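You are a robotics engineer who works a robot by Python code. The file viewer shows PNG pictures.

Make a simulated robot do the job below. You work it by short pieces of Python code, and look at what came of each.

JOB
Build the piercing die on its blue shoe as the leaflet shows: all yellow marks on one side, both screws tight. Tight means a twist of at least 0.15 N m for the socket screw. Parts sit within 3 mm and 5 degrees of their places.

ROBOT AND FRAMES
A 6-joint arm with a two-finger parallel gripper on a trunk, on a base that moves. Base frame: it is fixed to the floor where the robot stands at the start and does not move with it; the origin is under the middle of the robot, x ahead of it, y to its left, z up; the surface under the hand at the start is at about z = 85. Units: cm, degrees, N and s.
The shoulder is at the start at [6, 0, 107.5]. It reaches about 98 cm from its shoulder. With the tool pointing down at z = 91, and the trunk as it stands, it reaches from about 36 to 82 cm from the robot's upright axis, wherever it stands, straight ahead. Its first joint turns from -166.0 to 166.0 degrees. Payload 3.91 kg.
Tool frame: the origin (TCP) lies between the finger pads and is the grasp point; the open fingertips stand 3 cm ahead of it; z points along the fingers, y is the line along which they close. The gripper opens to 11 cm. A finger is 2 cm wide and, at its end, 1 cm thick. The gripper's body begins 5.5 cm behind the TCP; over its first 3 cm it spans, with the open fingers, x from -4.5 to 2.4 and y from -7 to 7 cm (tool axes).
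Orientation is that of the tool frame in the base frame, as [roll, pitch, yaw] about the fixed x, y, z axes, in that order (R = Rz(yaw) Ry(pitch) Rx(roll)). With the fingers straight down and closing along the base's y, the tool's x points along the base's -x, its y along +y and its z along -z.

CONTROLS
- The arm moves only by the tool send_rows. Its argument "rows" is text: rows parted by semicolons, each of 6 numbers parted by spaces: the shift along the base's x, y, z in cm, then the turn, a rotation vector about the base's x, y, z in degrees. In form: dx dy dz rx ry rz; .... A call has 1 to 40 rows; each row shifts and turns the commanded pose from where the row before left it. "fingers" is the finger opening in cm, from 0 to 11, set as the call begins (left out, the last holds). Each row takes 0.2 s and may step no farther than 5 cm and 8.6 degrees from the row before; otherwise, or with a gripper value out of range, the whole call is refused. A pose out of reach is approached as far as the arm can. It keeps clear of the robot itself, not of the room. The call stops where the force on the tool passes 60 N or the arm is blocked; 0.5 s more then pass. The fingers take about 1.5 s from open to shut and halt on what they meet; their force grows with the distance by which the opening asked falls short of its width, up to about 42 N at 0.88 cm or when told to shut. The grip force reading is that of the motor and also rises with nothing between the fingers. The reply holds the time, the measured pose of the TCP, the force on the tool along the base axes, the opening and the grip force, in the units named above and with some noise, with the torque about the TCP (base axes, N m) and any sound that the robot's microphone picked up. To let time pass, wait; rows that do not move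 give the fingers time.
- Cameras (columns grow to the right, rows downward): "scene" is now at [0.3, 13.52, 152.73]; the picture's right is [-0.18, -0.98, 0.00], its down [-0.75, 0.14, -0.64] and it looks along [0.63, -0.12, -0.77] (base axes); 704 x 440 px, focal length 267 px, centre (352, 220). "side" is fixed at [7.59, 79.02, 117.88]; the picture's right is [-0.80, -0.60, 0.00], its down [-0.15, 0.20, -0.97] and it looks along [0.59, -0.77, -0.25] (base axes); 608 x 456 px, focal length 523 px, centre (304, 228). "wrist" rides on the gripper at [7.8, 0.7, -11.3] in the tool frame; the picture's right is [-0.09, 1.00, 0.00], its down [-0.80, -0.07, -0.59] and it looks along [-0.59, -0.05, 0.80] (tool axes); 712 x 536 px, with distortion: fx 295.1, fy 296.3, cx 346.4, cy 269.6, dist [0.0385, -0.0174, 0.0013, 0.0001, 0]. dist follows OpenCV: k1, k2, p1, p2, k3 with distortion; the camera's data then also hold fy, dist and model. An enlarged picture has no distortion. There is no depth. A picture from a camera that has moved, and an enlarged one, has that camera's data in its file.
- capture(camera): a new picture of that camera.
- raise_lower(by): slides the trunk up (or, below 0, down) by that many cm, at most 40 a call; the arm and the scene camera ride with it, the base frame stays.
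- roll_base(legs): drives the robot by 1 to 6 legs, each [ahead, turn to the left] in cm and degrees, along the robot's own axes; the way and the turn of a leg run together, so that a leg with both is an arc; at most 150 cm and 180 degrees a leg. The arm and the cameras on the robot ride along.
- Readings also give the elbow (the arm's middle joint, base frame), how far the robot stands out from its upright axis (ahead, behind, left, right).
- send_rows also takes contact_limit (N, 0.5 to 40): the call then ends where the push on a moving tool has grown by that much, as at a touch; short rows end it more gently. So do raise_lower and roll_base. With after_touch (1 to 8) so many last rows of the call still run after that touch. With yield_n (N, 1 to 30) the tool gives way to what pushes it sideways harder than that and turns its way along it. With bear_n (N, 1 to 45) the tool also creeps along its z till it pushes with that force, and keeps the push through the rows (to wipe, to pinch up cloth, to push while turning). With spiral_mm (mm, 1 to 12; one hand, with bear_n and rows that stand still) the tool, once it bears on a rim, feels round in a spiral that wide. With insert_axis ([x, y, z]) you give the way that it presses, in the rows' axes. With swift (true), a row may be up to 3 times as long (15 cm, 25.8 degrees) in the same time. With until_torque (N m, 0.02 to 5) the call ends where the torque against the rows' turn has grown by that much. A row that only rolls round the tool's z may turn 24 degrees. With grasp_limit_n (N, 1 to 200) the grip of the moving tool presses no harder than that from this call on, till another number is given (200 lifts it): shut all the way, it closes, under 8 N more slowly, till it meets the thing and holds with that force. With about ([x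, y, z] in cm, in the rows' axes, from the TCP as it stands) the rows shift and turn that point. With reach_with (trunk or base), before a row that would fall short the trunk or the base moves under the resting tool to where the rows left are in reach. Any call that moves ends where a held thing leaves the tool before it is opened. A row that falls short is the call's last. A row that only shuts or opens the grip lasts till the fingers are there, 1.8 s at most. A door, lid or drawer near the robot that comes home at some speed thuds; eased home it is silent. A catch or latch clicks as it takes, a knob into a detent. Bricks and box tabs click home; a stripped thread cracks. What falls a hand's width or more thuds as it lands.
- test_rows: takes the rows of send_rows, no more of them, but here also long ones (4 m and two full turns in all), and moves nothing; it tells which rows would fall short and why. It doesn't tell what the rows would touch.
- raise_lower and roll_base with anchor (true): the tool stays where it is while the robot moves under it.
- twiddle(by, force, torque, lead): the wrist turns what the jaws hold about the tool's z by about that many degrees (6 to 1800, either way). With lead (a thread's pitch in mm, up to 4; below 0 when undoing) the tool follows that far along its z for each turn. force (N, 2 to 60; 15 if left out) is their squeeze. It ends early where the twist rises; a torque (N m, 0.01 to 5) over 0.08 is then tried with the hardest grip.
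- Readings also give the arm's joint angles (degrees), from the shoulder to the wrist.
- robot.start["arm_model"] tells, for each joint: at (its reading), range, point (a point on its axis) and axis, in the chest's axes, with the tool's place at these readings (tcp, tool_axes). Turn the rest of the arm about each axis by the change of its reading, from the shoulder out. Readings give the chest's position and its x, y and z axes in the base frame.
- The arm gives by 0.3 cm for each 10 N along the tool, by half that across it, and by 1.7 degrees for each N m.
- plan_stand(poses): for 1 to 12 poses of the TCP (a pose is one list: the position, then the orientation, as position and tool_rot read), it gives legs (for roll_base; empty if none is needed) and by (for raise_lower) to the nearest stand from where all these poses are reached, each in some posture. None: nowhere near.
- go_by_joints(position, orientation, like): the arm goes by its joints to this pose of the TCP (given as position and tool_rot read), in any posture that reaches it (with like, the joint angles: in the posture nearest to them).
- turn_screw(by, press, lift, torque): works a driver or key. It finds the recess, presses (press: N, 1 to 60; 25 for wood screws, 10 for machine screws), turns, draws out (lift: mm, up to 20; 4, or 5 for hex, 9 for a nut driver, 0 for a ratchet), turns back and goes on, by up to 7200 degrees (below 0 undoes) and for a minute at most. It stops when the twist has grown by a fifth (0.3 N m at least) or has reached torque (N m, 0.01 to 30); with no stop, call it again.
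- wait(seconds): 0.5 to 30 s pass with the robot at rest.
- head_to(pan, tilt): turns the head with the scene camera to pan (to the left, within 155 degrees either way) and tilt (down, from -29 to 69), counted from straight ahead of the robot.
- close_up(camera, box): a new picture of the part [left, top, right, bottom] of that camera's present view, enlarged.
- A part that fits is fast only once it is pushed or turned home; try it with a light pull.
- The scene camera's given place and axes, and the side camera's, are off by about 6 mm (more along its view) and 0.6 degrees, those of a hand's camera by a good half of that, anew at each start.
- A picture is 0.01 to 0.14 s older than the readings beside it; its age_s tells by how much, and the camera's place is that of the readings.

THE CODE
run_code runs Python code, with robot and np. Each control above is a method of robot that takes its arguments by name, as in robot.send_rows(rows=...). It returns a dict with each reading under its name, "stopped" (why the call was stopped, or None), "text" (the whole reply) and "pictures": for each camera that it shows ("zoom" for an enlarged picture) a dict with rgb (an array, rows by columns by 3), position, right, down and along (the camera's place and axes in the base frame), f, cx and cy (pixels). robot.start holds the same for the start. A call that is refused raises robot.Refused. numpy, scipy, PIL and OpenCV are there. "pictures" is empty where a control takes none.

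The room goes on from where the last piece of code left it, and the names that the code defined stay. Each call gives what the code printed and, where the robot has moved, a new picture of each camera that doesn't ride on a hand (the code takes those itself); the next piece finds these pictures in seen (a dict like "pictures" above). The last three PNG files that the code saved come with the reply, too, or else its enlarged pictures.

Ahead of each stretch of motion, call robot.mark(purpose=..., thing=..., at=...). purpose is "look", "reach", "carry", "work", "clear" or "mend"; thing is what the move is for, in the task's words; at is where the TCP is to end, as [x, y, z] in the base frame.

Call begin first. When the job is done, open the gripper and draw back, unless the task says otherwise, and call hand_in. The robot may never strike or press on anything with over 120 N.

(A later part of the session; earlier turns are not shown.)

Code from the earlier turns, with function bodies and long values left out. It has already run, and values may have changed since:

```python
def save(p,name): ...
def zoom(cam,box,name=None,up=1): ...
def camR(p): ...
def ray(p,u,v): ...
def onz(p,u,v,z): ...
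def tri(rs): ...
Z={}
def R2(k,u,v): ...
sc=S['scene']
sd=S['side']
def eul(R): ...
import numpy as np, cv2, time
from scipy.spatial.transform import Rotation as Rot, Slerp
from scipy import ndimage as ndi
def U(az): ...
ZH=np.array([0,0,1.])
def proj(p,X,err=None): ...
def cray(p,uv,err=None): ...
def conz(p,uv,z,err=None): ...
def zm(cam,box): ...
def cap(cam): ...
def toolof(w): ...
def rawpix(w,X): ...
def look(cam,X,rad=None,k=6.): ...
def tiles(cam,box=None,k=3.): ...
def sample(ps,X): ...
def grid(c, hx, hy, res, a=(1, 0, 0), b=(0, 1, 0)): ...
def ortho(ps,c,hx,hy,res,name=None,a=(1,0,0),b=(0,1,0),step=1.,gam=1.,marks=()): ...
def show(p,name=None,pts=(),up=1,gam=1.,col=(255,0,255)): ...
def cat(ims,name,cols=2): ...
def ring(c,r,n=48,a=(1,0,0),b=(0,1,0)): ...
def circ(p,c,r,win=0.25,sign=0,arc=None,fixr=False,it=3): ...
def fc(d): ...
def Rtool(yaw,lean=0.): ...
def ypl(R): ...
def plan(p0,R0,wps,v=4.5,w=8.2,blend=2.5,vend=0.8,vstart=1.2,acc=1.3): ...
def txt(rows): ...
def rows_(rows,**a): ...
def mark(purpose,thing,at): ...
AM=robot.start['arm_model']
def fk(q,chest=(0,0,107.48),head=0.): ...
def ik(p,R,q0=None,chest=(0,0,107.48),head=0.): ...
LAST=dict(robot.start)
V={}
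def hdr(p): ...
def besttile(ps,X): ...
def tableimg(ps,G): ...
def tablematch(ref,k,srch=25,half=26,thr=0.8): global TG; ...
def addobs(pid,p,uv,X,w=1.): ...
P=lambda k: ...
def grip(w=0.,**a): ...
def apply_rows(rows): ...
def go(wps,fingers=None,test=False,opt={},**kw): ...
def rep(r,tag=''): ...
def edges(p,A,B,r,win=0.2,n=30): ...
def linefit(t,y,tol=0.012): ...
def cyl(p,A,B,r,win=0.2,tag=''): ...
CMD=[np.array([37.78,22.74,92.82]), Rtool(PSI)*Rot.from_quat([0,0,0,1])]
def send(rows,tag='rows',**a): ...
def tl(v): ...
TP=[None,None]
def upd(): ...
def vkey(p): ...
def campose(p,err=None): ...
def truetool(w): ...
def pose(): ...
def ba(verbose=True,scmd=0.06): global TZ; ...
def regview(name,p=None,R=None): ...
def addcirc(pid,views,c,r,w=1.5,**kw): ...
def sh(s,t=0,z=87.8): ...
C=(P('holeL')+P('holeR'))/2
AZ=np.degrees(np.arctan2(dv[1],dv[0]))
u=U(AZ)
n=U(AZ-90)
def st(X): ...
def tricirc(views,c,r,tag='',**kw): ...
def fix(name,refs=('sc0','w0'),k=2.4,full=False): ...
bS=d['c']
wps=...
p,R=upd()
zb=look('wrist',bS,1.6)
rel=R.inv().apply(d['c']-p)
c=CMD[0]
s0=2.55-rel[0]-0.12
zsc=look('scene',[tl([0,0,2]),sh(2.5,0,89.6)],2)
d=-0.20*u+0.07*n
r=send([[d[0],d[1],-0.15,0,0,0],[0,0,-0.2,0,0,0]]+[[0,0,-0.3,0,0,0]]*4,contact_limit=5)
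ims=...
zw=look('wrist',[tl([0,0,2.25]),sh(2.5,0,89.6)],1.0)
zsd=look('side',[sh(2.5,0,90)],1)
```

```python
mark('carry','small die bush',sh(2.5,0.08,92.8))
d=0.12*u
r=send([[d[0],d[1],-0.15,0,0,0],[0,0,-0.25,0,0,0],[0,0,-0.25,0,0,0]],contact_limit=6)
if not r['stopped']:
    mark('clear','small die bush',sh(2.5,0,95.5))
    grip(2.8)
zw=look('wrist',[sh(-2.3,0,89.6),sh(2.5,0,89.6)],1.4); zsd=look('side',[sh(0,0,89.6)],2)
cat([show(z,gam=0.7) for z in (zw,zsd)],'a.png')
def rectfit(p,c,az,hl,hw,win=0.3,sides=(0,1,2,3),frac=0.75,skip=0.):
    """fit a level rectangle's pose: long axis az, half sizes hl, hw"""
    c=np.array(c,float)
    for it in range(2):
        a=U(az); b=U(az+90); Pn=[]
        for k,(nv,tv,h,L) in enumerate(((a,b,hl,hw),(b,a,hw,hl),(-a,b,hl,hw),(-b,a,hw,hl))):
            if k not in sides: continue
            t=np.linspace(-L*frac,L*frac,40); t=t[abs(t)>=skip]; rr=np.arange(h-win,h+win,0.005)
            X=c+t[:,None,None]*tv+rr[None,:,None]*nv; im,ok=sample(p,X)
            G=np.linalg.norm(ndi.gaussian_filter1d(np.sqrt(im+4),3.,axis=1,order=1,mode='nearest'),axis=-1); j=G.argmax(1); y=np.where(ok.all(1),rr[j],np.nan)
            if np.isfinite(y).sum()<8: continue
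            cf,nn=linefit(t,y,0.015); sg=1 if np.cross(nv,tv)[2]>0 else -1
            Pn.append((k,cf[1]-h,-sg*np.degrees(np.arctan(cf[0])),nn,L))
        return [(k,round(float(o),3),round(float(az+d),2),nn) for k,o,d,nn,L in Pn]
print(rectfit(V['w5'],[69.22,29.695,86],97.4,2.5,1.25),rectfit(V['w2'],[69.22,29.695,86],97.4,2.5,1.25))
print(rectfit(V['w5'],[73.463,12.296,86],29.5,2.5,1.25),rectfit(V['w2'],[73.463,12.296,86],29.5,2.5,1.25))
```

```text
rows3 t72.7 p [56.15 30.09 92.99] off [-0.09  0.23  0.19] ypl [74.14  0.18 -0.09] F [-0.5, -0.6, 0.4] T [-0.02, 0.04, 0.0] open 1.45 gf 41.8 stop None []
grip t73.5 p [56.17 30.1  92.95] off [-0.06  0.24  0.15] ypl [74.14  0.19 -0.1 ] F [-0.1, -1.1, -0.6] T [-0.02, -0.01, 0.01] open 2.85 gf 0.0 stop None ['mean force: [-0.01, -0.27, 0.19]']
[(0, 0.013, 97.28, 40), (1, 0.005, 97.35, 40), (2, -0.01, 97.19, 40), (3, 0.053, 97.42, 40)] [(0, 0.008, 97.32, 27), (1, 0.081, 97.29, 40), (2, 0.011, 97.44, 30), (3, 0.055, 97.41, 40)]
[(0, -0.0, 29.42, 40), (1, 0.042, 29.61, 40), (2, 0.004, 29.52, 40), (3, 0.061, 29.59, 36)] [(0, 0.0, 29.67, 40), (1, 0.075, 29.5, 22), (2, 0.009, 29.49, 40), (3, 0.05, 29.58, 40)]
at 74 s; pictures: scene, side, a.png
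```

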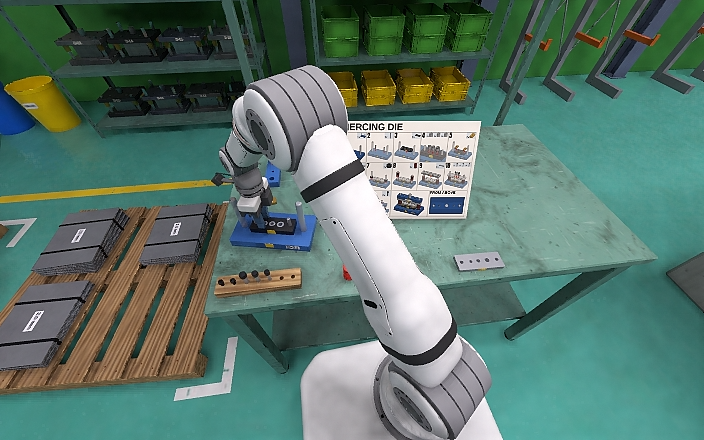

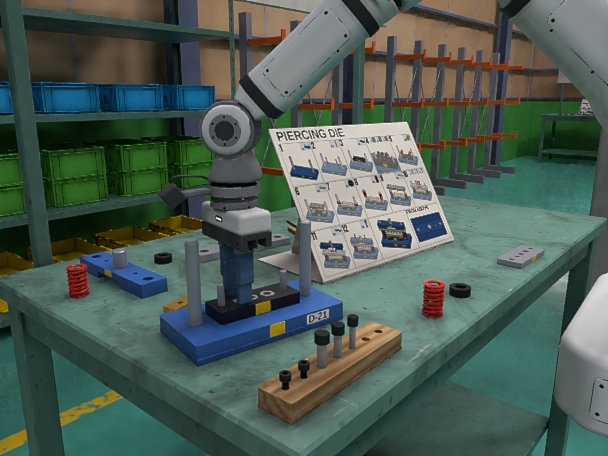

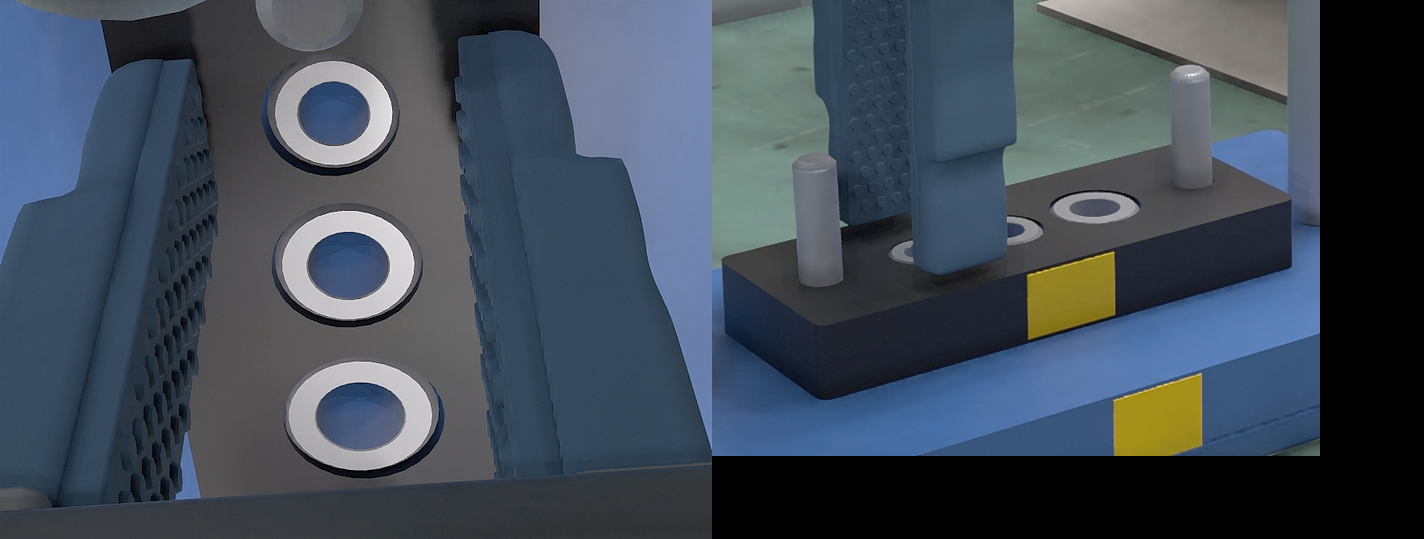

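```python
q=LAST['joint angles']; p_,R_,fr=fk(q)
J=lambda i:fr[i][0]@np.array(AM['point'][i])+fr[i][1]
W6=J(5); E4=J(3); F5=J(4); ax6=fr[5][0]@np.array(AM['axis'][5]); fa=(W6-F5)/np.linalg.norm(W6-F5); up=np.cross(fa,ax6)
print(W6,E4,F5,ax6,fa,up)
pts=[[W6+k*ax6 for k in range(-8,9)],[W6-k*fa for k in range(0,30)],[W6+k*up for k in range(-8,9)],[W6-10*fa+k*ax6 for k in range(-8,9)],[W6-10*fa+k*up for k in range(-8,9)],[W6-20*fa+k*up for k in range(-8,9)]]
show(look('side',[W6,W6-20*fa],8),'a.png',pts,up=2)
show(look('scene',[W6,W6-20*fa],8),'b.png',pts,up=2)
zl1=look('side',[[72.3,4.7,111.4]],2); zl2=look('scene',[[72.3,4.7,111.4]],2)
cat([show(zl1,None,[[[72.3,4.7,111.4]]]),show(zl2,None,[[[72.3,4.7,111.4]]])],'c.png')
```

```text
[ 56.267  29.963 113.503] [ 30.601  14.671 135.661] [ 40.305  20.458 130.469] [-0.512  0.859 -0.   ] [ 0.634  0.378 -0.674] [0.579 0.345 0.738]
at 74 s; pictures: a.png, b.png, c.png
```

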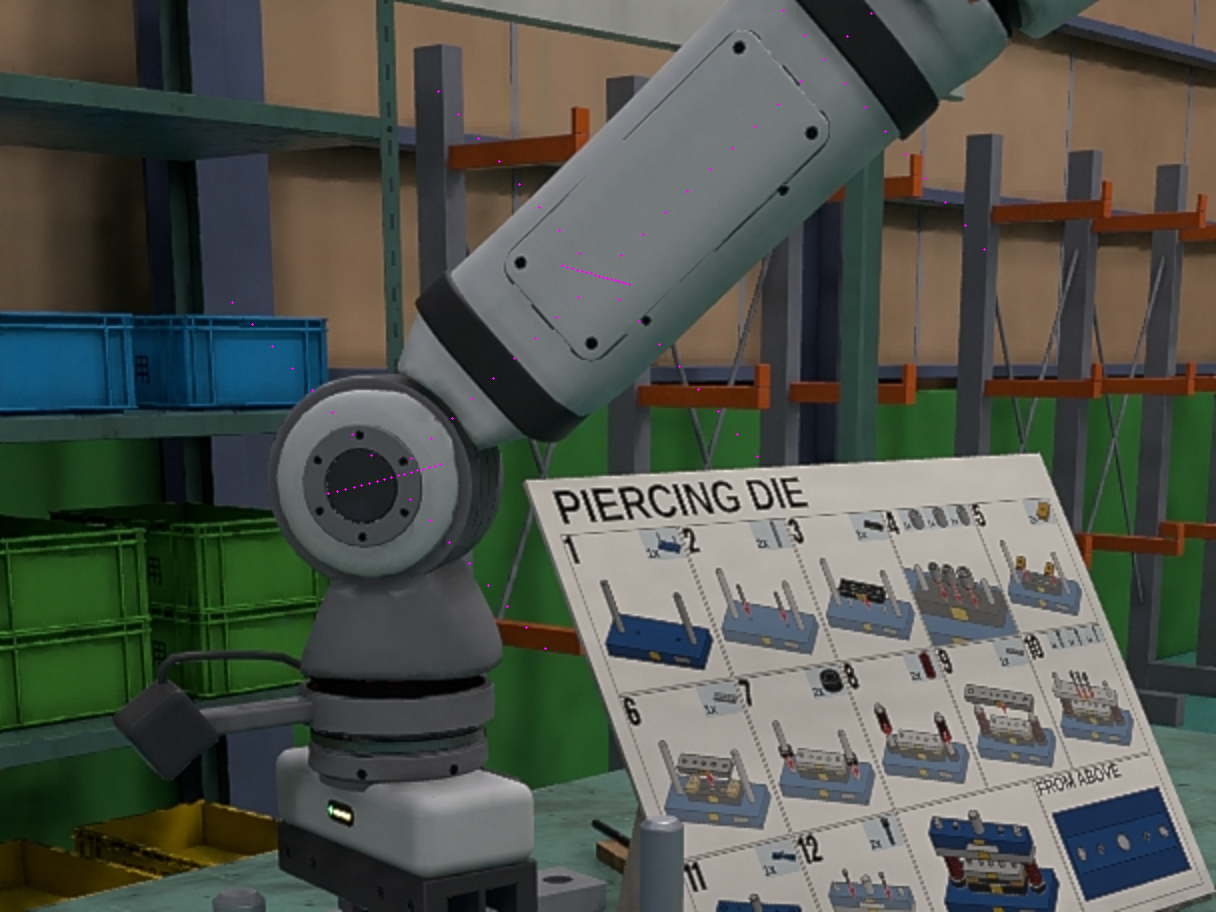

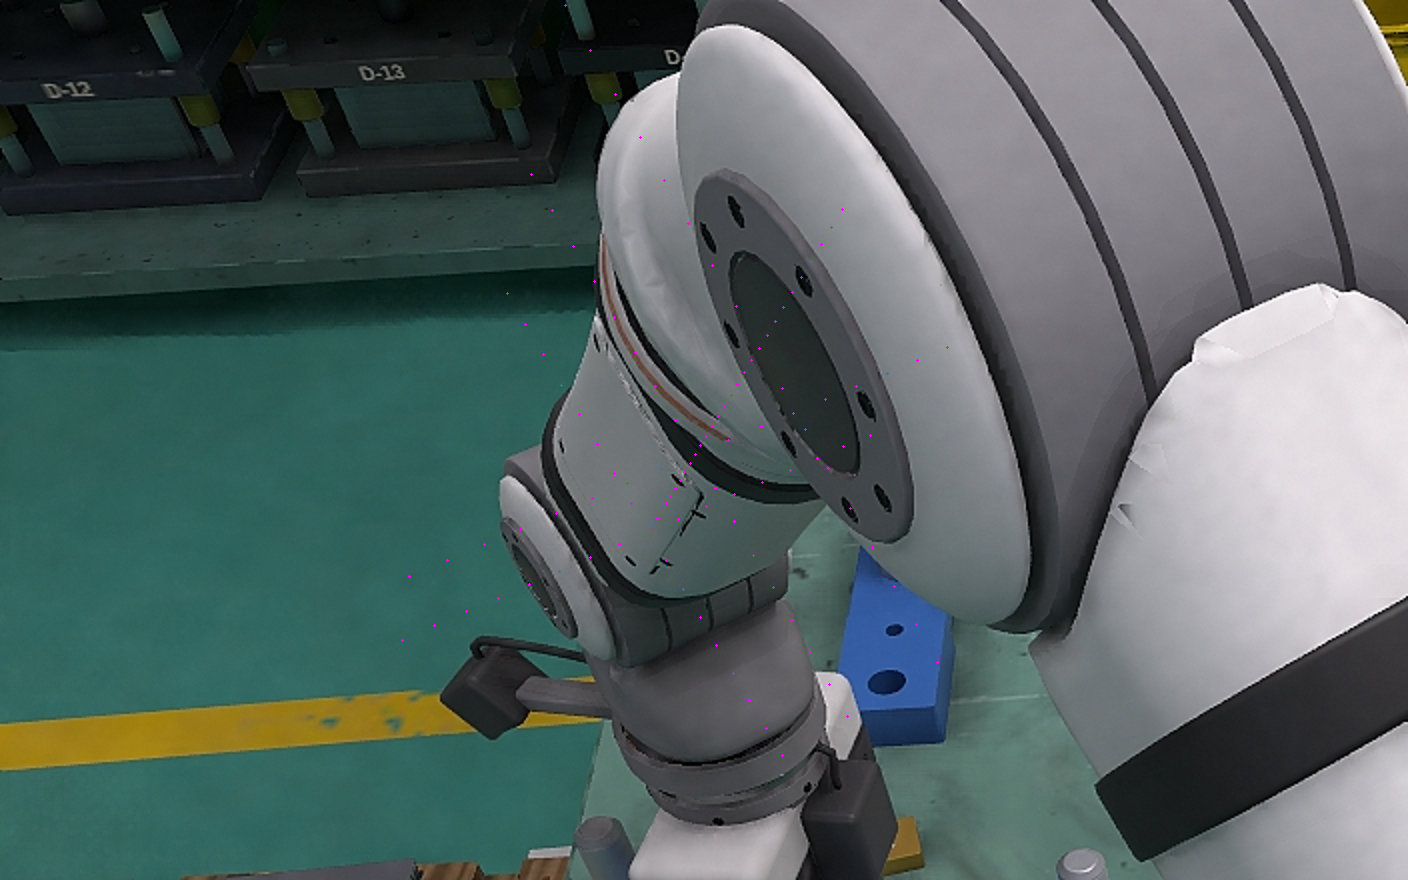

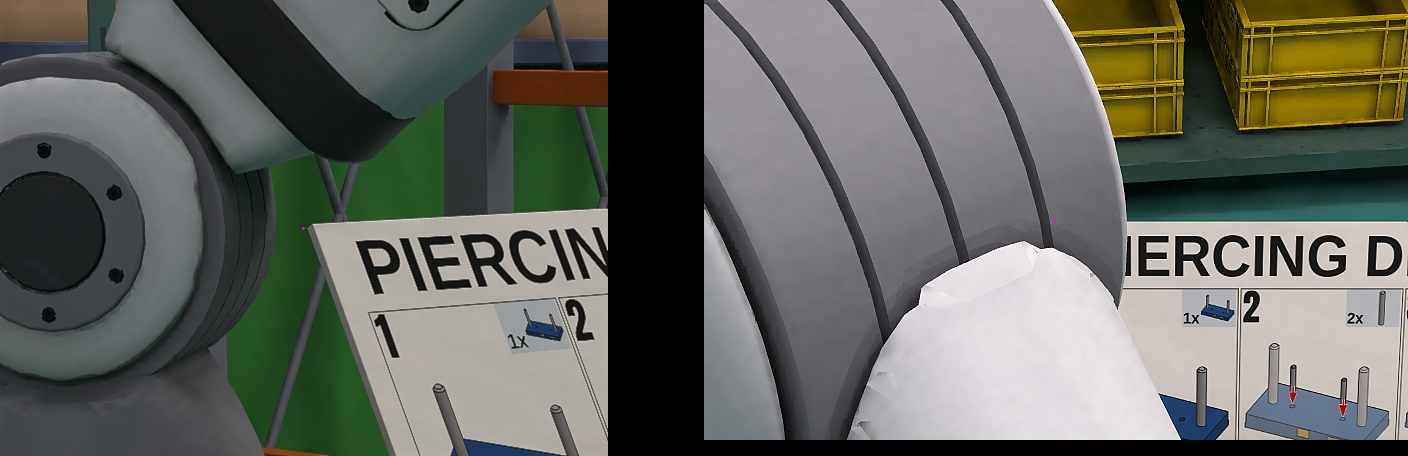

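```python
sc['cam']='scene'; sd['cam']='side'
TL=tri([cray(sc,[336.2,121.2]),cray(zl1,[313,224])]); BL=tri([cray(sc,[338,218.7]),cray(Z['sd_shoe'],[1001/2,398/2])]); TR=tri([cray(sc,[481,121]),cray(sd,[406.5,122])])
FB=conz(Z['sd_plate'],[587/2,580/2],85.2); ST=conz(Z['sd_plate'],[881/2,519/2],85.2)
print(TL,BL,TR,FB,ST)
lib7=r'''
def sdbox(Q,lo,hi):
    lo=np.array(lo,float);hi=np.array(hi,float); d=np.abs(Q-(lo+hi)/2)-(hi-lo)/2
    return np.linalg.norm(np.maximum(d,0),axis=1)+np.minimum(d.max(1),0)
def sdcap(Q,a,b,r):
    t=np.clip((Q-a)@(b-a)/((b-a)@(b-a)),0,1); return np.linalg.norm(Q-a-t[:,None]*(b-a),axis=1)-r
def cylpts(c,r,z0,z1): return np.concatenate([ring([c[0],c[1],z],r,12) for z in np.linspace(z0,z1,int((z1-z0)/0.6)+2)]+[[[c[0],c[1],z1]]])
def boxpts(c,az,hl,hw,z0,z1):
    return np.array([np.array([c[0],c[1],0])+a*U(az)+b*U(az+90)+z*ZH for a in np.linspace(-hl,hl,int(hl*3)+2) for b in np.linspace(-hw,hw,int(hw*3)+2) for z in (z0,z1)])
BASE=[np.array([0,0,107.48]),0.]
def parts(p,R,q,op,held=None):
    _,_,fr=fk(q,*BASE); J=lambda i:fr[i][0]@np.array(AM['point'][i])+fr[i][1]
    W6,F5,E4,S2=J(5),J(4),J(3),J(1); ax6=fr[5][0]@np.array(AM['axis'][5])
    def T(Q): return R.inv().apply(Q-p)
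    def wr(Q):
        d=Q-W6; a=d@ax6; r=np.linalg.norm(d-a[:,None]*ax6,axis=1); e=np.c_[abs(a)-3.9,r-3.6]; return np.linalg.norm(np.maximum(e,0),axis=1)+np.minimum(e.max(1),0)
    o=op/2
    D={'forearm':lambda Q:sdcap(Q,W6+(F5-W6)*0.2,F5+(F5-W6)*0.2,4.6),'elbow':lambda Q:sdcap(Q,E4,S2,7.5),'wrist':wr,
       'flange':lambda Q:sdcap(T(Q),np.array([0,0,-13.]),np.array([0,0,-17.]),3.6),
       'body':lambda Q:sdbox(T(Q),[-2.4,-max(5.6,o+1.6),-11],[2.4,max(5.6,o+1.6),-5.5]),'box':lambda Q:sdbox(T(Q),[-4.5,-2,-10.5],[-2,2,-5.9]),
       'cam':lambda Q:np.minimum(sdcap(T(Q),np.array([8.4,.7,-12.2]),np.array([8.5,.7,-12.3]),2.3),sdcap(T(Q),np.array([3,0,-13]),np.array([8,.7,-13]),0.8)),
       'finger':lambda Q:np.minimum(*[np.minimum(sdbox(T(Q)*[1,s,1],[-1,o,0],[1,o+1.0,3]),sdbox(T(Q)*[1,s,1],[-1.2,o,-5.5],[1.2,o+1.5,0.3])) for s in (1,-1)])}
    if held is not None: D['held']=lambda Q:held(T(Q))
    return D
def check(pk,Rk,op,held=None,skip=(),q0=None,lim=3.,sub=2):
    q=np.array(LAST['joint angles'] if q0 is None else q0,float); out={}; qs=[]; worst=0
    s=np.arange(len(pk)); ss=np.linspace(0,len(pk)-1,(len(pk)-1)*sub+1)
    PP=np.stack([np.interp(ss,s,pk[:,k]) for k in range(3)],-1); RR=Slerp(s,Rk)(ss)
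    for i,(p,R) in enumerate(zip(PP,RR)):
        q,e=ik(p,R,q,*BASE); qs.append(q); worst=max(worst,e)
        for a,f in parts(p,R,q,op,held).items():
            for b,Q in OB.items():
                if b in skip or (a,b) in skip: continue
                d=f(Q).min()
                if d<lim and d<out.get((a,b),(99,))[0]: out[(a,b)]=(round(float(d),2),float(ss[i]))
    qs=np.array(qs); print('rows',len(pk)-1,'ik err %.2f'%worst,'q min',np.round(qs.min(0)),'max',np.round(qs.max(0)),'max step',np.round(abs(np.diff(qs,axis=0)).max(0)*sub,0))
    print('  ',sorted(out.items(),key=lambda x:x[1]))
    return qs[-1]
def pl(wps,start=None,**kw):
    s=CMD if start is None else start
    rows,pk,Rk=plan(s[0],s[1],wps,**kw); return pk,Rk
'''
open('lib7.py','w').write(lib7); exec(lib7)
tl_,bl_,tr_=TL[0],BL[0],TR[0]; e1=tr_-tl_; e2=bl_-tl_
OB={}
OB['leaf']=np.array([tl_+a*e1+b*e2 for a in np.linspace(0,1,60) for b in np.linspace(0,1,45)]+[bl_+a*e1+b*(FB-bl_) for a in np.linspace(0,1,40) for b in np.linspace(0,1,25)]+[ST+a*e1+b*(tl_+0.45*e2-ST) for a in np.linspace(0,0.9,30) for b in np.linspace(0,1,20)])
OB['pilL']=cylpts(sh(9.2),0.9,87.8,99.52); OB['pilR']=cylpts(sh(-9.2),0.9,87.8,99.52)
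OB['dowL']=cylpts(sh(5.2),0.5,87.8,92.5); OB['dowR']=cylpts(sh(-5.2),0.5,87.8,92.5)
OB['shoe']=boxpts(C,AZ,12,6,85,87.8); OB['die']=boxpts(C,AZ,6.6,2.5,87.8,89.6)
OB['rack']=np.concatenate([cylpts(P(k),r,87,P(k)[2]) for k,r in (('p1',.7),('p2',.8),('p3',.9),('s1',.65),('s2',.65))])
OB['sprN']=cylpts(P('sprN'),1.6,85,90); OB['sprF']=cylpts(P('sprF'),1.6,85,90); OB['colN']=cylpts(P('colN'),1.8,85,86.5); OB['colF']=cylpts(P('colF'),1.8,85,86.5)
tc=(P('topN')+P('topF'))/2; dv=P('topF')-P('topN'); taz=np.degrees(np.arctan2(dv[1],dv[0])); print(tc,taz,np.linalg.norm(dv),P('shank'))
OB['top']=np.concatenate([boxpts(tc,taz,11.3,2.5,85,87.4),cylpts(tc,1.25,87.4,90.6)])
OB['pp']=boxpts([83.4,0.8],74.7,11.3,2.5,85,86.6)
b2=np.array([73.463,12.296,86.]); b1=np.array([69.22,29.695,86.])
c=CMD[0]
wpsA=[([c[0],c[1],96],Rtool(AZ)),(sh(1.5,8,96.3),Rtool(AZ+3)),([b2[0],b2[1]+1.5,93],Rtool(119.55)),([b2[0],b2[1],91],Rtool(119.55)),([b2[0],b2[1],88.2],Rtool(119.55))]
q=check(*pl(wpsA,blend=1.5),6.4)
wpsB=[([b2[0],b2[1],91],Rtool(119.55)),([b2[0]-1,b2[1]+3,94],Rtool(112)),(sh(4,9,97.5),Rtool(AZ)),(sh(5.2,3,97.5),Rtool(AZ)),(sh(5.2,0,97.4),Rtool(AZ)),(sh(5.2,0,96.3),Rtool(AZ)),(sh(5.2,0,92.8),Rtool(AZ))]
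q=check(*pl(wpsB,start=[np.array([b2[0],b2[1],88.2]),Rtool(119.55)],blend=1.5),5,held=lambda Q:sdbox(Q,[-1.3,-2.5,2.2],[1.3,2.5,3.2]),q0=q)
```

```text
(array([ 71.882,   4.749, 111.544]), [0.005, 0.005]) (array([57.203,  7.461, 85.621]), [0.015, 0.015]) (array([ 64.324, -36.534, 111.574]), [0.006, 0.006]) [76.229  3.769 85.2  ] [73.812 -4.302 85.2  ]
[88.146 27.462 87.419] -5.46127358814454 18.408937453740034 [88.114 27.431 90.554]
rows 12 ik err 0.00 q min [-31.  38.   0.  66.  -0.  47.  71.] max [-10.  57.   0.  93.   0.  61. 137.] max step [ 3.  3.  0.  6.  0.  3. 10.]
   [(('finger', 'die'), (0.64, 0.0)), (('finger', 'dowL'), (1.73, 2.5)), (('finger', 'shoe'), (2.0, 0.0)), (('forearm', 'leaf'), (2.4, 12.0)), (('wrist', 'leaf'), (2.79, 12.0))]
rows 12 ik err 0.00 q min [-33.  40.   0.  66.  -0.  49.  71.] max [-10.  57.   0.  88.   0.  61. 138.] max step [ 3.  4.  0.  7.  0.  4. 11.]
   [(('held', 'dowL'), (-0.47, 10.5)), (('held', 'die'), (0.0, 12.0)), (('finger', 'die'), (0.2, 12.0)), (('body', 'pilL'), (0.73, 12.0)), (('finger', 'dowL'), (1.42, 9.5)), (('held', 'shoe'), (1.8, 12.0)), (('held', 'pilL'), (1.83, 12.0)), (('finger', 'pilL'), (1.94, 9.0)), (('finger', 'shoe'), (2.0, 12.0)), (('forearm', 'leaf'), (2.4, 0.0)), (('wrist', 'leaf'), (2.79, 0.0))]
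at 74 s; pictures: none, as the robot has not moved
```

```python
mark('reach','brass spacer',[b2[0],b2[1],88.25])
wpsA[-1]=([b2[0],b2[1],88.25],Rtool(119.55))
go(wpsA,fingers=6.4,blend=1.5,vend=0.5,acc=1.0)
p,R=upd(); zb=look('wrist',b2,3.0); d=circ(zb,b2,0.525); rel=R.inv().apply(d['c']-p); print(fc(d),rel,rectfit(zb,d['c'],29.55,2.5,1.3,sides=(1,3)))
assert abs(rel[0])<0.35 and abs(rel[1])<0.35
grip(0.)
mark('carry','brass spacer',sh(5.2,0,92.85))
s0=5.2-rel[0]-0.05
wpsB=[([b2[0],b2[1],91],Rtool(119.55)),([b2[0]-1,b2[1]+3,94],Rtool(112)),(sh(4,9,97.5),Rtool(AZ)),(sh(s0,3,97.6),Rtool(AZ)),(sh(s0,0.03,97.5),Rtool(AZ)),(sh(s0,0.03,96.3),Rtool(AZ))]
go(wpsB,blend=1.2,vend=0.3,acc=0.7)
fix('w11')
print('tool',st(TP[0]),'cmd',st(CMD[0]))
zw=look('wrist',[tl([0,0,2.2]),sh(5.2,0,92.5)],2.6); zsd=look('side',[tl([0,0,2]),sh(5.2,0,89.6)],2); zsc=look('scene',[tl([0,0,2]),sh(5.2,0,89.6)],2)
cat([show(z,gam=0.7) for z in (zw,zsd,zsc)],'a.png')
```

```text
go13 t76.5 p [73.32 12.32 88.35] off [-0.15  0.03  0.1 ] ypl [119.7    0.1   -0.05] F [0.0, -0.6, -0.1] T [0.02, -0.02, 0.02] open 6.44 gf 0.0 stop None []
[73.412 12.313 86.   ] r0.520 n89 e0.005 [-0.052  0.081  2.354] [(1, 0.021, 29.65, 40), (3, 0.021, 29.67, 40)]
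grip t77.7 p [73.21 12.26 88.36] off [-0.26 -0.03  0.11] ypl [119.55   0.04   0.15] F [1.6, -0.5, -0.1] T [-0.01, 0.0, 0.02] open 4.92 gf 41.5 stop None ['mean force: [-0.1, 0.16, 0.25]']
go14 t80.8 p [56.83 32.46 96.38] off [-0.09 -0.    0.08] ypl [74.31  0.17  0.01] F [-0.7, -0.3, -0.4] T [-0.01, 0.03, 0.01] open 4.92 gf 42.0 stop None []
sc0 w11 56 matches; shift [-0.063 -0.112  0.   ] sd [0.051 0.035 0.   ]
w0 w11 42 matches; shift [-0.101 -0.107  0.   ] sd [0.048 0.026 0.   ]
fix [ 0.138  0.048 -0.005  0.1    0.033 -0.112] true-cmd [0.029 0.07  0.066] ypl [74.2   0.08 -0.05]
tool [ 5.28   0.038 96.367] cmd [ 5.205  0.029 96.301]
at 81 s; pictures: scene, side, a.png
```

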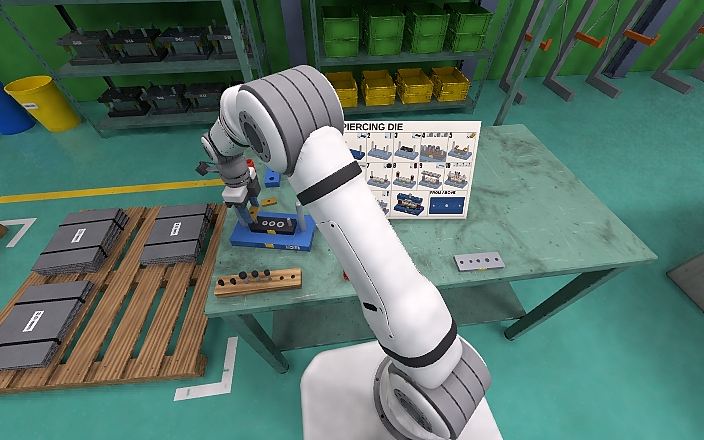

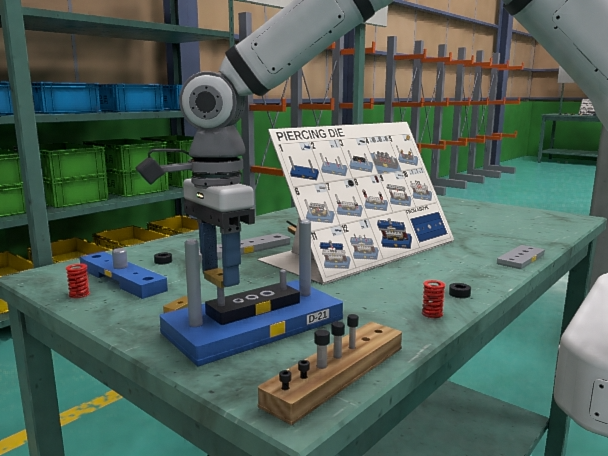

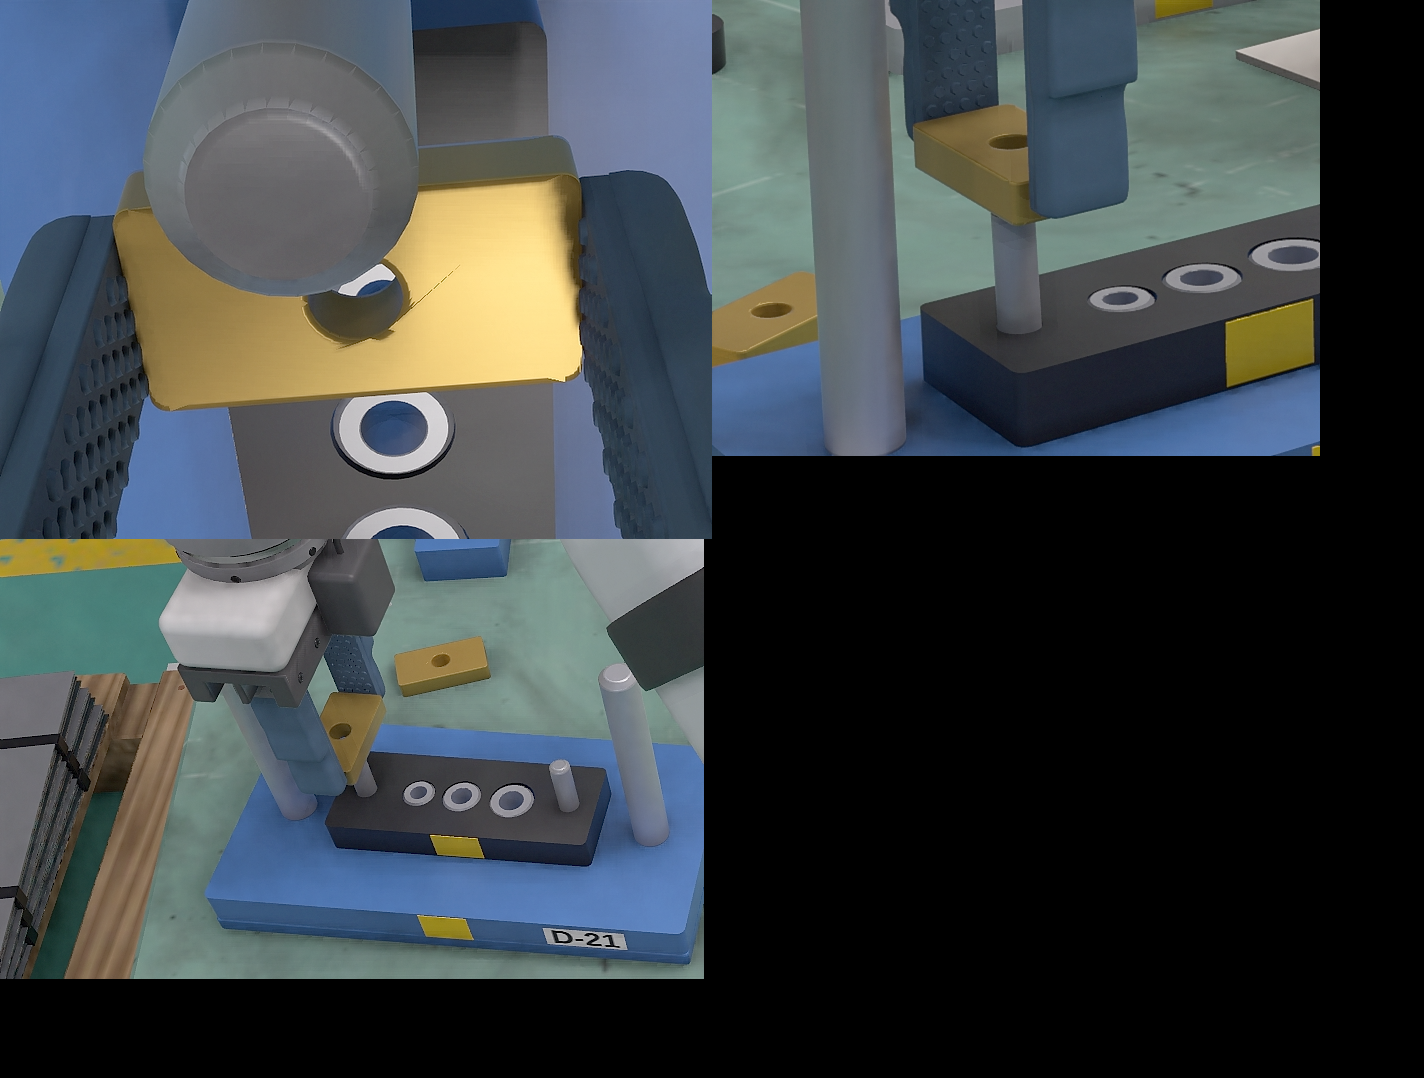

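```python
X=tricirc([zw,zsd,zsc],tl([0,0,2.3]),0.525,'spacer')
t=besttile(V['w10'],sh(5.2,0,92.3))[1]
d=circ(t,sh(5.2,0.05,92.3),0.5,win=0.15); print(np.round(st(d['c']),3),fc(d))
cyl(zsd,sh(5.2,0,91.8),sh(5.2,0,89.9),0.5); cyl(zsc,sh(5.2,0,91.3),sh(5.2,0,89.9),0.5)
cyl(t,sh(5.2,0,92),sh(5.2,0,90),0.5)
for s,r in ((2.5,.425),(0.3,.525),(-2.3,.625)): tricirc([zw,zsd,zsc],sh(s,0.05,89.6),r,s,sign=1)
tricirc([zsd,zsc],sh(-5.2,0.05,92.3),0.5,'dowR',win=0.15)
ortho(t,sh(5.2,0,92.5),1,1,0.004,'a.png',a=n,b=u,step=0.25,marks=[(sh(5.2,0,92.5),0.3)])
```

```text
wrist [ 5.244  0.034 94.067] r0.594 n45
    side [ 5.254  0.07  94.067] r0.491 n58
    scene [ 5.267  0.054 94.067] r0.515 n73
spacer shoe coords [ 5.26   0.04  94.081] [0.008, 0.009, 0.003]
[ 5.202  0.197 92.3  ] [57.076 32.411 92.3  ] r0.507 n66 e0.006
 side dir [-0.69 -0.73  0.  ] offA -0.086 offB -0.045 r 0.496 n 30
 scene dir [ 0.31 -0.95  0.  ] offA -0.012 offB -0.080 r 0.604 n 17
 wrist dir [-0.89  0.46  0.  ] offA -0.187 offB -0.133 r 0.514 n 27
    wrist [ 2.585  0.107 89.6  ] r0.387 n40
    side [ 2.54   0.088 89.6  ] r0.410 n77
    scene [ 2.532  0.123 89.6  ] r0.414 n86
2.5 shoe coords [ 2.544  0.114 89.585] [0.029, 0.018, 0.019]
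    wrist [ 0.313  0.092 89.6  ] r0.532 n90
    side [ 0.326  0.062 89.6  ] r0.507 n75
    scene [ 0.316  0.106 89.6  ] r0.519 n86
0.3 shoe coords [ 0.311  0.095 89.595] [0.003, 0.01, 0.011]
    side [-2.239  0.004 89.6  ] r0.608 n74
    scene [-2.256  0.043 89.6  ] r0.614 n88
-2.3 shoe coords [-2.258  0.043 89.589] [0.008, 0.008]
    scene [-5.166  0.229 92.3  ] r0.510 n67
at 81 s; pictures: a.png
```

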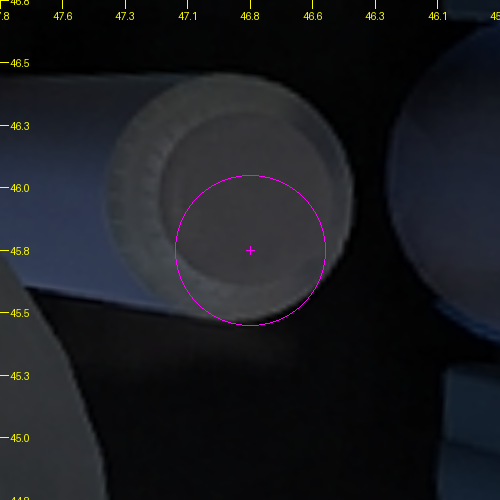

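```python
def drow(ds,dt,dz,rz=0.): 
    d=ds*u+dt*n; return [d[0],d[1],dz,0,0,rz]
rows=[drow(-0.05,0.15,-0.15,-0.1),drow(0,0,-0.2),drow(0,0,-0.3),drow(0,0,-0.3),drow(0,0,-0.35)]+[drow(0,-0.04,-0.35)]*6+[drow(0,0,-0.15)]*3
r=send(rows,contact_limit=9)
upd(); print('tool',st(TP[0]),'cmd',st(CMD[0]))
zsd=look('side',[sh(5.2,0,92.5),sh(-5.2,0,92.5),sh(5.2,0,89.6)],2); zsc=look('scene',[tl([0,0,2]),sh(5.2,0,89.6)],2)
cat([show(z,gam=0.7) for z in (zsd,zsc)],'a.png')
```

```text
rows14 t83.9 p [56.83 32.53 92.92] off [0.01 0.1  0.46] ypl [74.25  0.14  0.22] F [0.9, -1.1, 6.7] T [-0.12, 0.0, -0.02] open 4.92 gf 41.7 stop None []
tool [ 5.253 -0.073 92.916] cmd [ 5.156 -0.058 92.451]
at 84 s; pictures: scene, side, a.png
```

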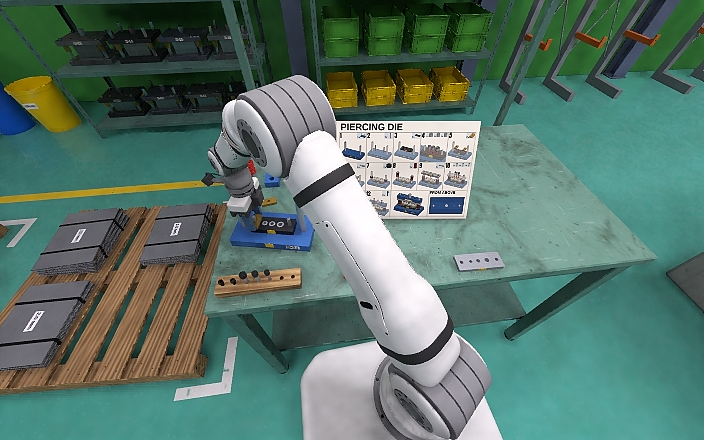

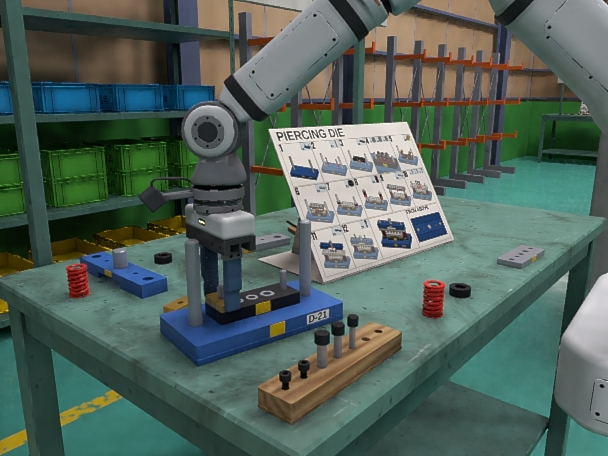

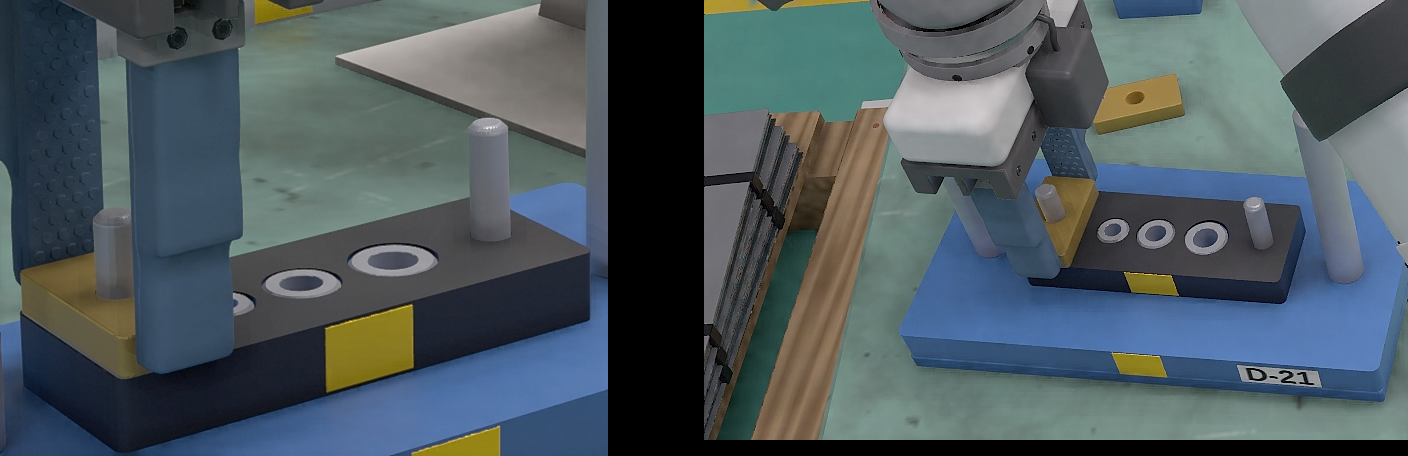

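```python
mark('clear','brass spacer',sh(5.2,0,96.3))
send([[0,0,0.35,0,0,0],[0,0,0,0,0,0]],fingers=6.4)
c=CMD[0]; PS2=AZ+180
wpsA=[([c[0],c[1],96.8],Rtool(AZ)),(sh(4.8,7,97),Rtool(AZ+15)),([b1[0],b1[1],93.5],Rtool(187.35)),([b1[0],b1[1],88.2],Rtool(187.35))]
q=check(*pl(wpsA,blend=1.2),6.4)
wpsB=[([b1[0],b1[1],92],Rtool(187.35)),(sh(-4,9,97.3),Rtool(PS2)),(sh(-5.2,3,97.6),Rtool(PS2)),(sh(-5.2,0.15,97.5),Rtool(PS2)),(sh(-5.2,0.15,96.3),Rtool(PS2))]
q=check(*pl(wpsB,start=[np.array([b1[0],b1[1],88.2]),Rtool(187.35)],blend=1.2),5,held=lambda Q:sdbox(Q,[-1.3,-2.5,2.2],[1.3,2.5,3.2]),q0=q)
```

```text
rows2 t84.9 p [56.82 32.45 93.  ] off [0.   0.01 0.19] ypl [74.14  0.12  0.12] F [-0.4, 0.1, -0.8] T [0.0, 0.0, -0.01] open 6.43 gf 0.0 stop None []
rows 19 ik err 0.00 q min [-33.  40.   0.  62.   0.  49.  18.] max [-25.  59.   0.  88.   0.  63. 139.] max step [ 2.  3.  0.  7.  0.  3. 10.]
   [(('finger', 'die'), (0.67, 0.0)), (('body', 'pilL'), (0.77, 0.0)), (('finger', 'dowL'), (1.39, 3.0)), (('finger', 'shoe'), (2.0, 0.0)), (('finger', 'pilL'), (2.54, 3.0))]
rows 14 ik err 0.00 q min [-25.  31.   0.  62.  -0.  46. -52.] max [-21.  59.   0. 103.   0.  62.  18.] max step [2. 5. 0. 8. 0. 3. 9.]
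   [(('held', 'dowR'), (0.6, 14.0)), (('held', 'pilR'), (1.83, 14.0)), (('finger', 'pilR'), (1.94, 12.0)), (('finger', 'dowR'), (1.95, 12.5)), (('body', 'pilR'), (2.39, 14.0))]
at 85 s; pictures: scene, side
```

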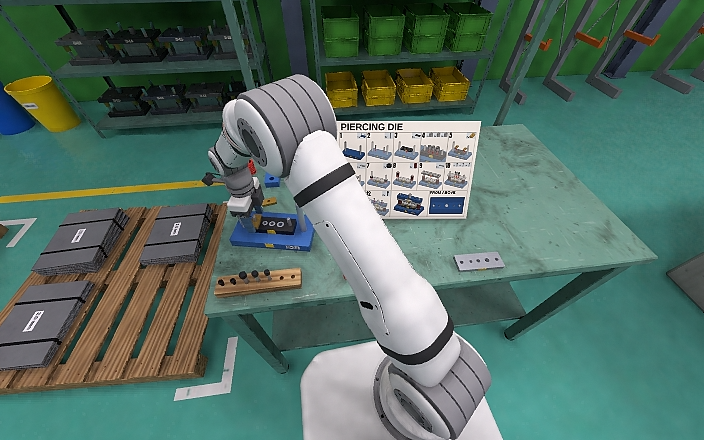

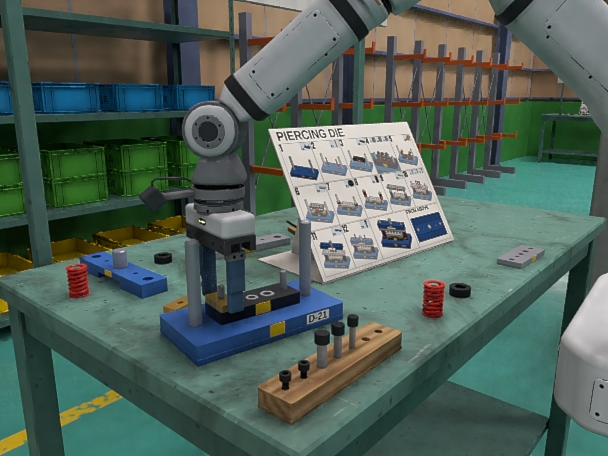

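```python
def pin(views,s,t,r,za,zb,tag='',win=0.3):
    A=[];ya=[];yb=[]
    for v in views:
        p_=besttile(v,sh(s,t,(za+zb)/2))[1] if isinstance(v,list) else v
        d,a,b=cyl(p_,sh(s,t,za),sh(s,t,zb),r,win=win,tag='    '); A.append([d@u,d@n]); ya.append(a); yb.append(b)
    a=np.linalg.lstsq(np.array(A),ya,rcond=None)[0]+[s,t]; b=np.linalg.lstsq(np.array(A),yb,rcond=None)[0]+[s,t]
    print(tag,'at',za,np.round(a,3),'at',zb,np.round(b,3)); return a,b
mark('reach','second brass spacer',[b1[0],b1[1],88.2])
go(wpsA,blend=1.2,vend=0.5,acc=1.0)
p,R=upd(); zb=look('wrist',b1,3.0); d=circ(zb,b1,0.525); rel=R.inv().apply(d['c']-p); print(fc(d),rel,rectfit(zb,d['c'],97.35,2.5,1.3,sides=(1,3)))
assert abs(rel[0])<0.35 and abs(rel[1])<0.35
grip(0.)
zsd=look('side',[sh(5.2,0,92.5),sh(-5.2,0,92.5),sh(5.2,0,89.6)],1); zsc=look('scene',[sh(0,0,91)],2)
aR,_=pin([zsd,zsc],-5.2,0.1,0.5,92.2,90.3,'dowR'); aL,_=pin([zsd,zsc],5.2,0.0,0.5,92.2,91.1,'dowL')
cat([show(z,gam=0.7) for z in (zsd,zsc)],'a.png')
```

```text
go20 t89.3 p [69.11 29.66 88.33] off [-0.1  -0.03  0.13] ypl [187.52  -0.15  -0.11] F [-0.3, 0.0, -0.3] T [0.01, -0.01, -0.04] open 6.43 gf 0.0 stop None []
[69.186 29.587 86.   ] r0.529 n63 e0.003 [-0.069 -0.081  2.331] [(1, -0.072, 97.47, 38), (3, -0.002, 97.47, 40)]
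grip t90.3 p [69.1  29.68 88.31] off [-0.11 -0.02  0.11] ypl [187.52  -0.15  -0.13] F [0.7, -0.2, 0.4] T [-0.04, 0.02, -0.03] open 4.9 gf 41.3 stop None ['mean force: [-0.22, 0.12, 0.4]']
     side dir [-0.77 -0.64  0.  ] offA -0.035 offB -0.004 r 0.496 n 30
     scene dir [ 0.16 -0.99  0.  ] offA 0.023 offB 0.006 r 0.506 n 30
dowR at 92.2 [-5.198  0.159] at 90.3 [-5.202  0.11 ]
     side dir [-0.69 -0.73  0.  ] offA -0.030 offB -0.027 r 0.496 n 30
     scene dir [ 0.31 -0.95  0.  ] offA 0.011 offB 0.006 r 0.509 n 22
dowL at 92.2 [5.214 0.039] at 91.1 [5.214 0.031]
at 90 s; pictures: scene, side, a.png
```

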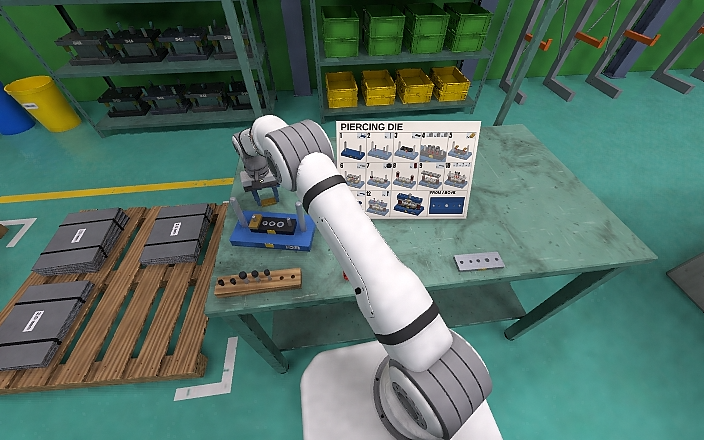

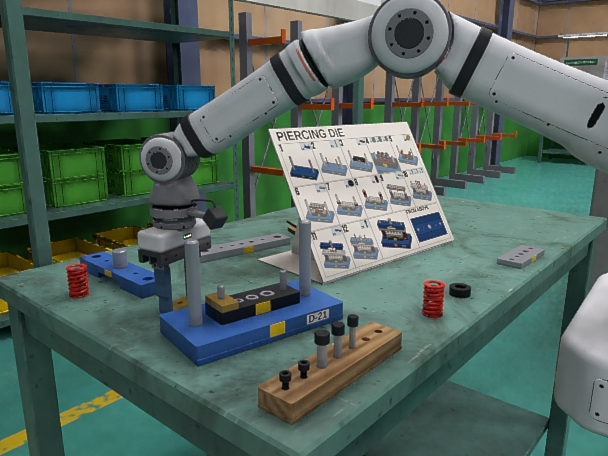

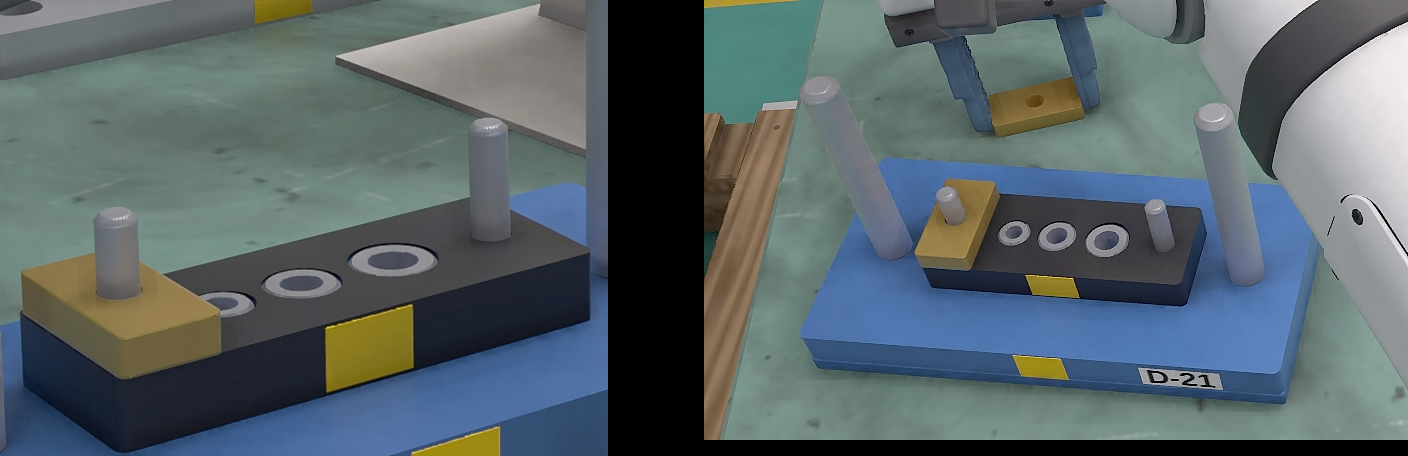

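```python
mark('carry','second brass spacer',sh(-5.2,0,92.85))
s0=-5.198+rel[0]
wpsB=[([b1[0],b1[1],92],Rtool(187.35)),(sh(-4,9,97.3),Rtool(PS2)),(sh(s0,3,97.6),Rtool(PS2)),(sh(s0,0.165,97.5),Rtool(PS2)),(sh(s0,0.165,96.3),Rtool(PS2))]
go(wpsB,blend=1.2,vend=0.3,acc=0.7)
fix('w12')
print('tool',st(TP[0]),'cmd',st(CMD[0]))
zw=look('wrist',[tl([0,0,2.2]),sh(-5.2,0,92.5)],2.6); zsd=look('side',[tl([0,0,2]),sh(-5.2,0,89.6)],2); zsc=look('scene',[tl([0,0,2]),sh(-5.2,0,89.6)],2)
cat([show(z,gam=0.7) for z in (zw,zsd,zsc)],'a.png')
X=tricirc([zw,zsd,zsc],tl([0,0,2.3]),0.525,'spacer')
```

```text
go17 t94.1 p [54.36 22.23 96.26] off [ 0.19 -0.13 -0.04] ypl [254.04   0.05  -0.02] F [0.2, 0.4, -1.3] T [0.03, 0.02, -0.01] open 4.9 gf 41.5 stop None []
sc0 w12 45 matches; shift [ 0.011 -0.077  0.   ] sd [0.042 0.03  0.   ]
w0 w12 34 matches; shift [ 0.084 -0.081  0.   ] sd [0.053 0.031 0.   ]
fix [-0.077  0.041  0.08   0.03   0.016  0.032] true-cmd [ 0.102 -0.078  0.039] ypl [254.07   0.08   0.  ]
tool [-5.312  0.285 96.341] cmd [-5.265  0.165 96.302]
    wrist [-5.315  0.293 94.041] r0.527 n43
    side [-5.285  0.284 94.041] r0.512 n81
    scene [-5.328  0.31  94.041] r0.488 n49
spacer shoe coords [-5.313  0.307 94.033] [0.014, 0.011, 0.015]
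at 94 s; pictures: scene, side, a.png
```

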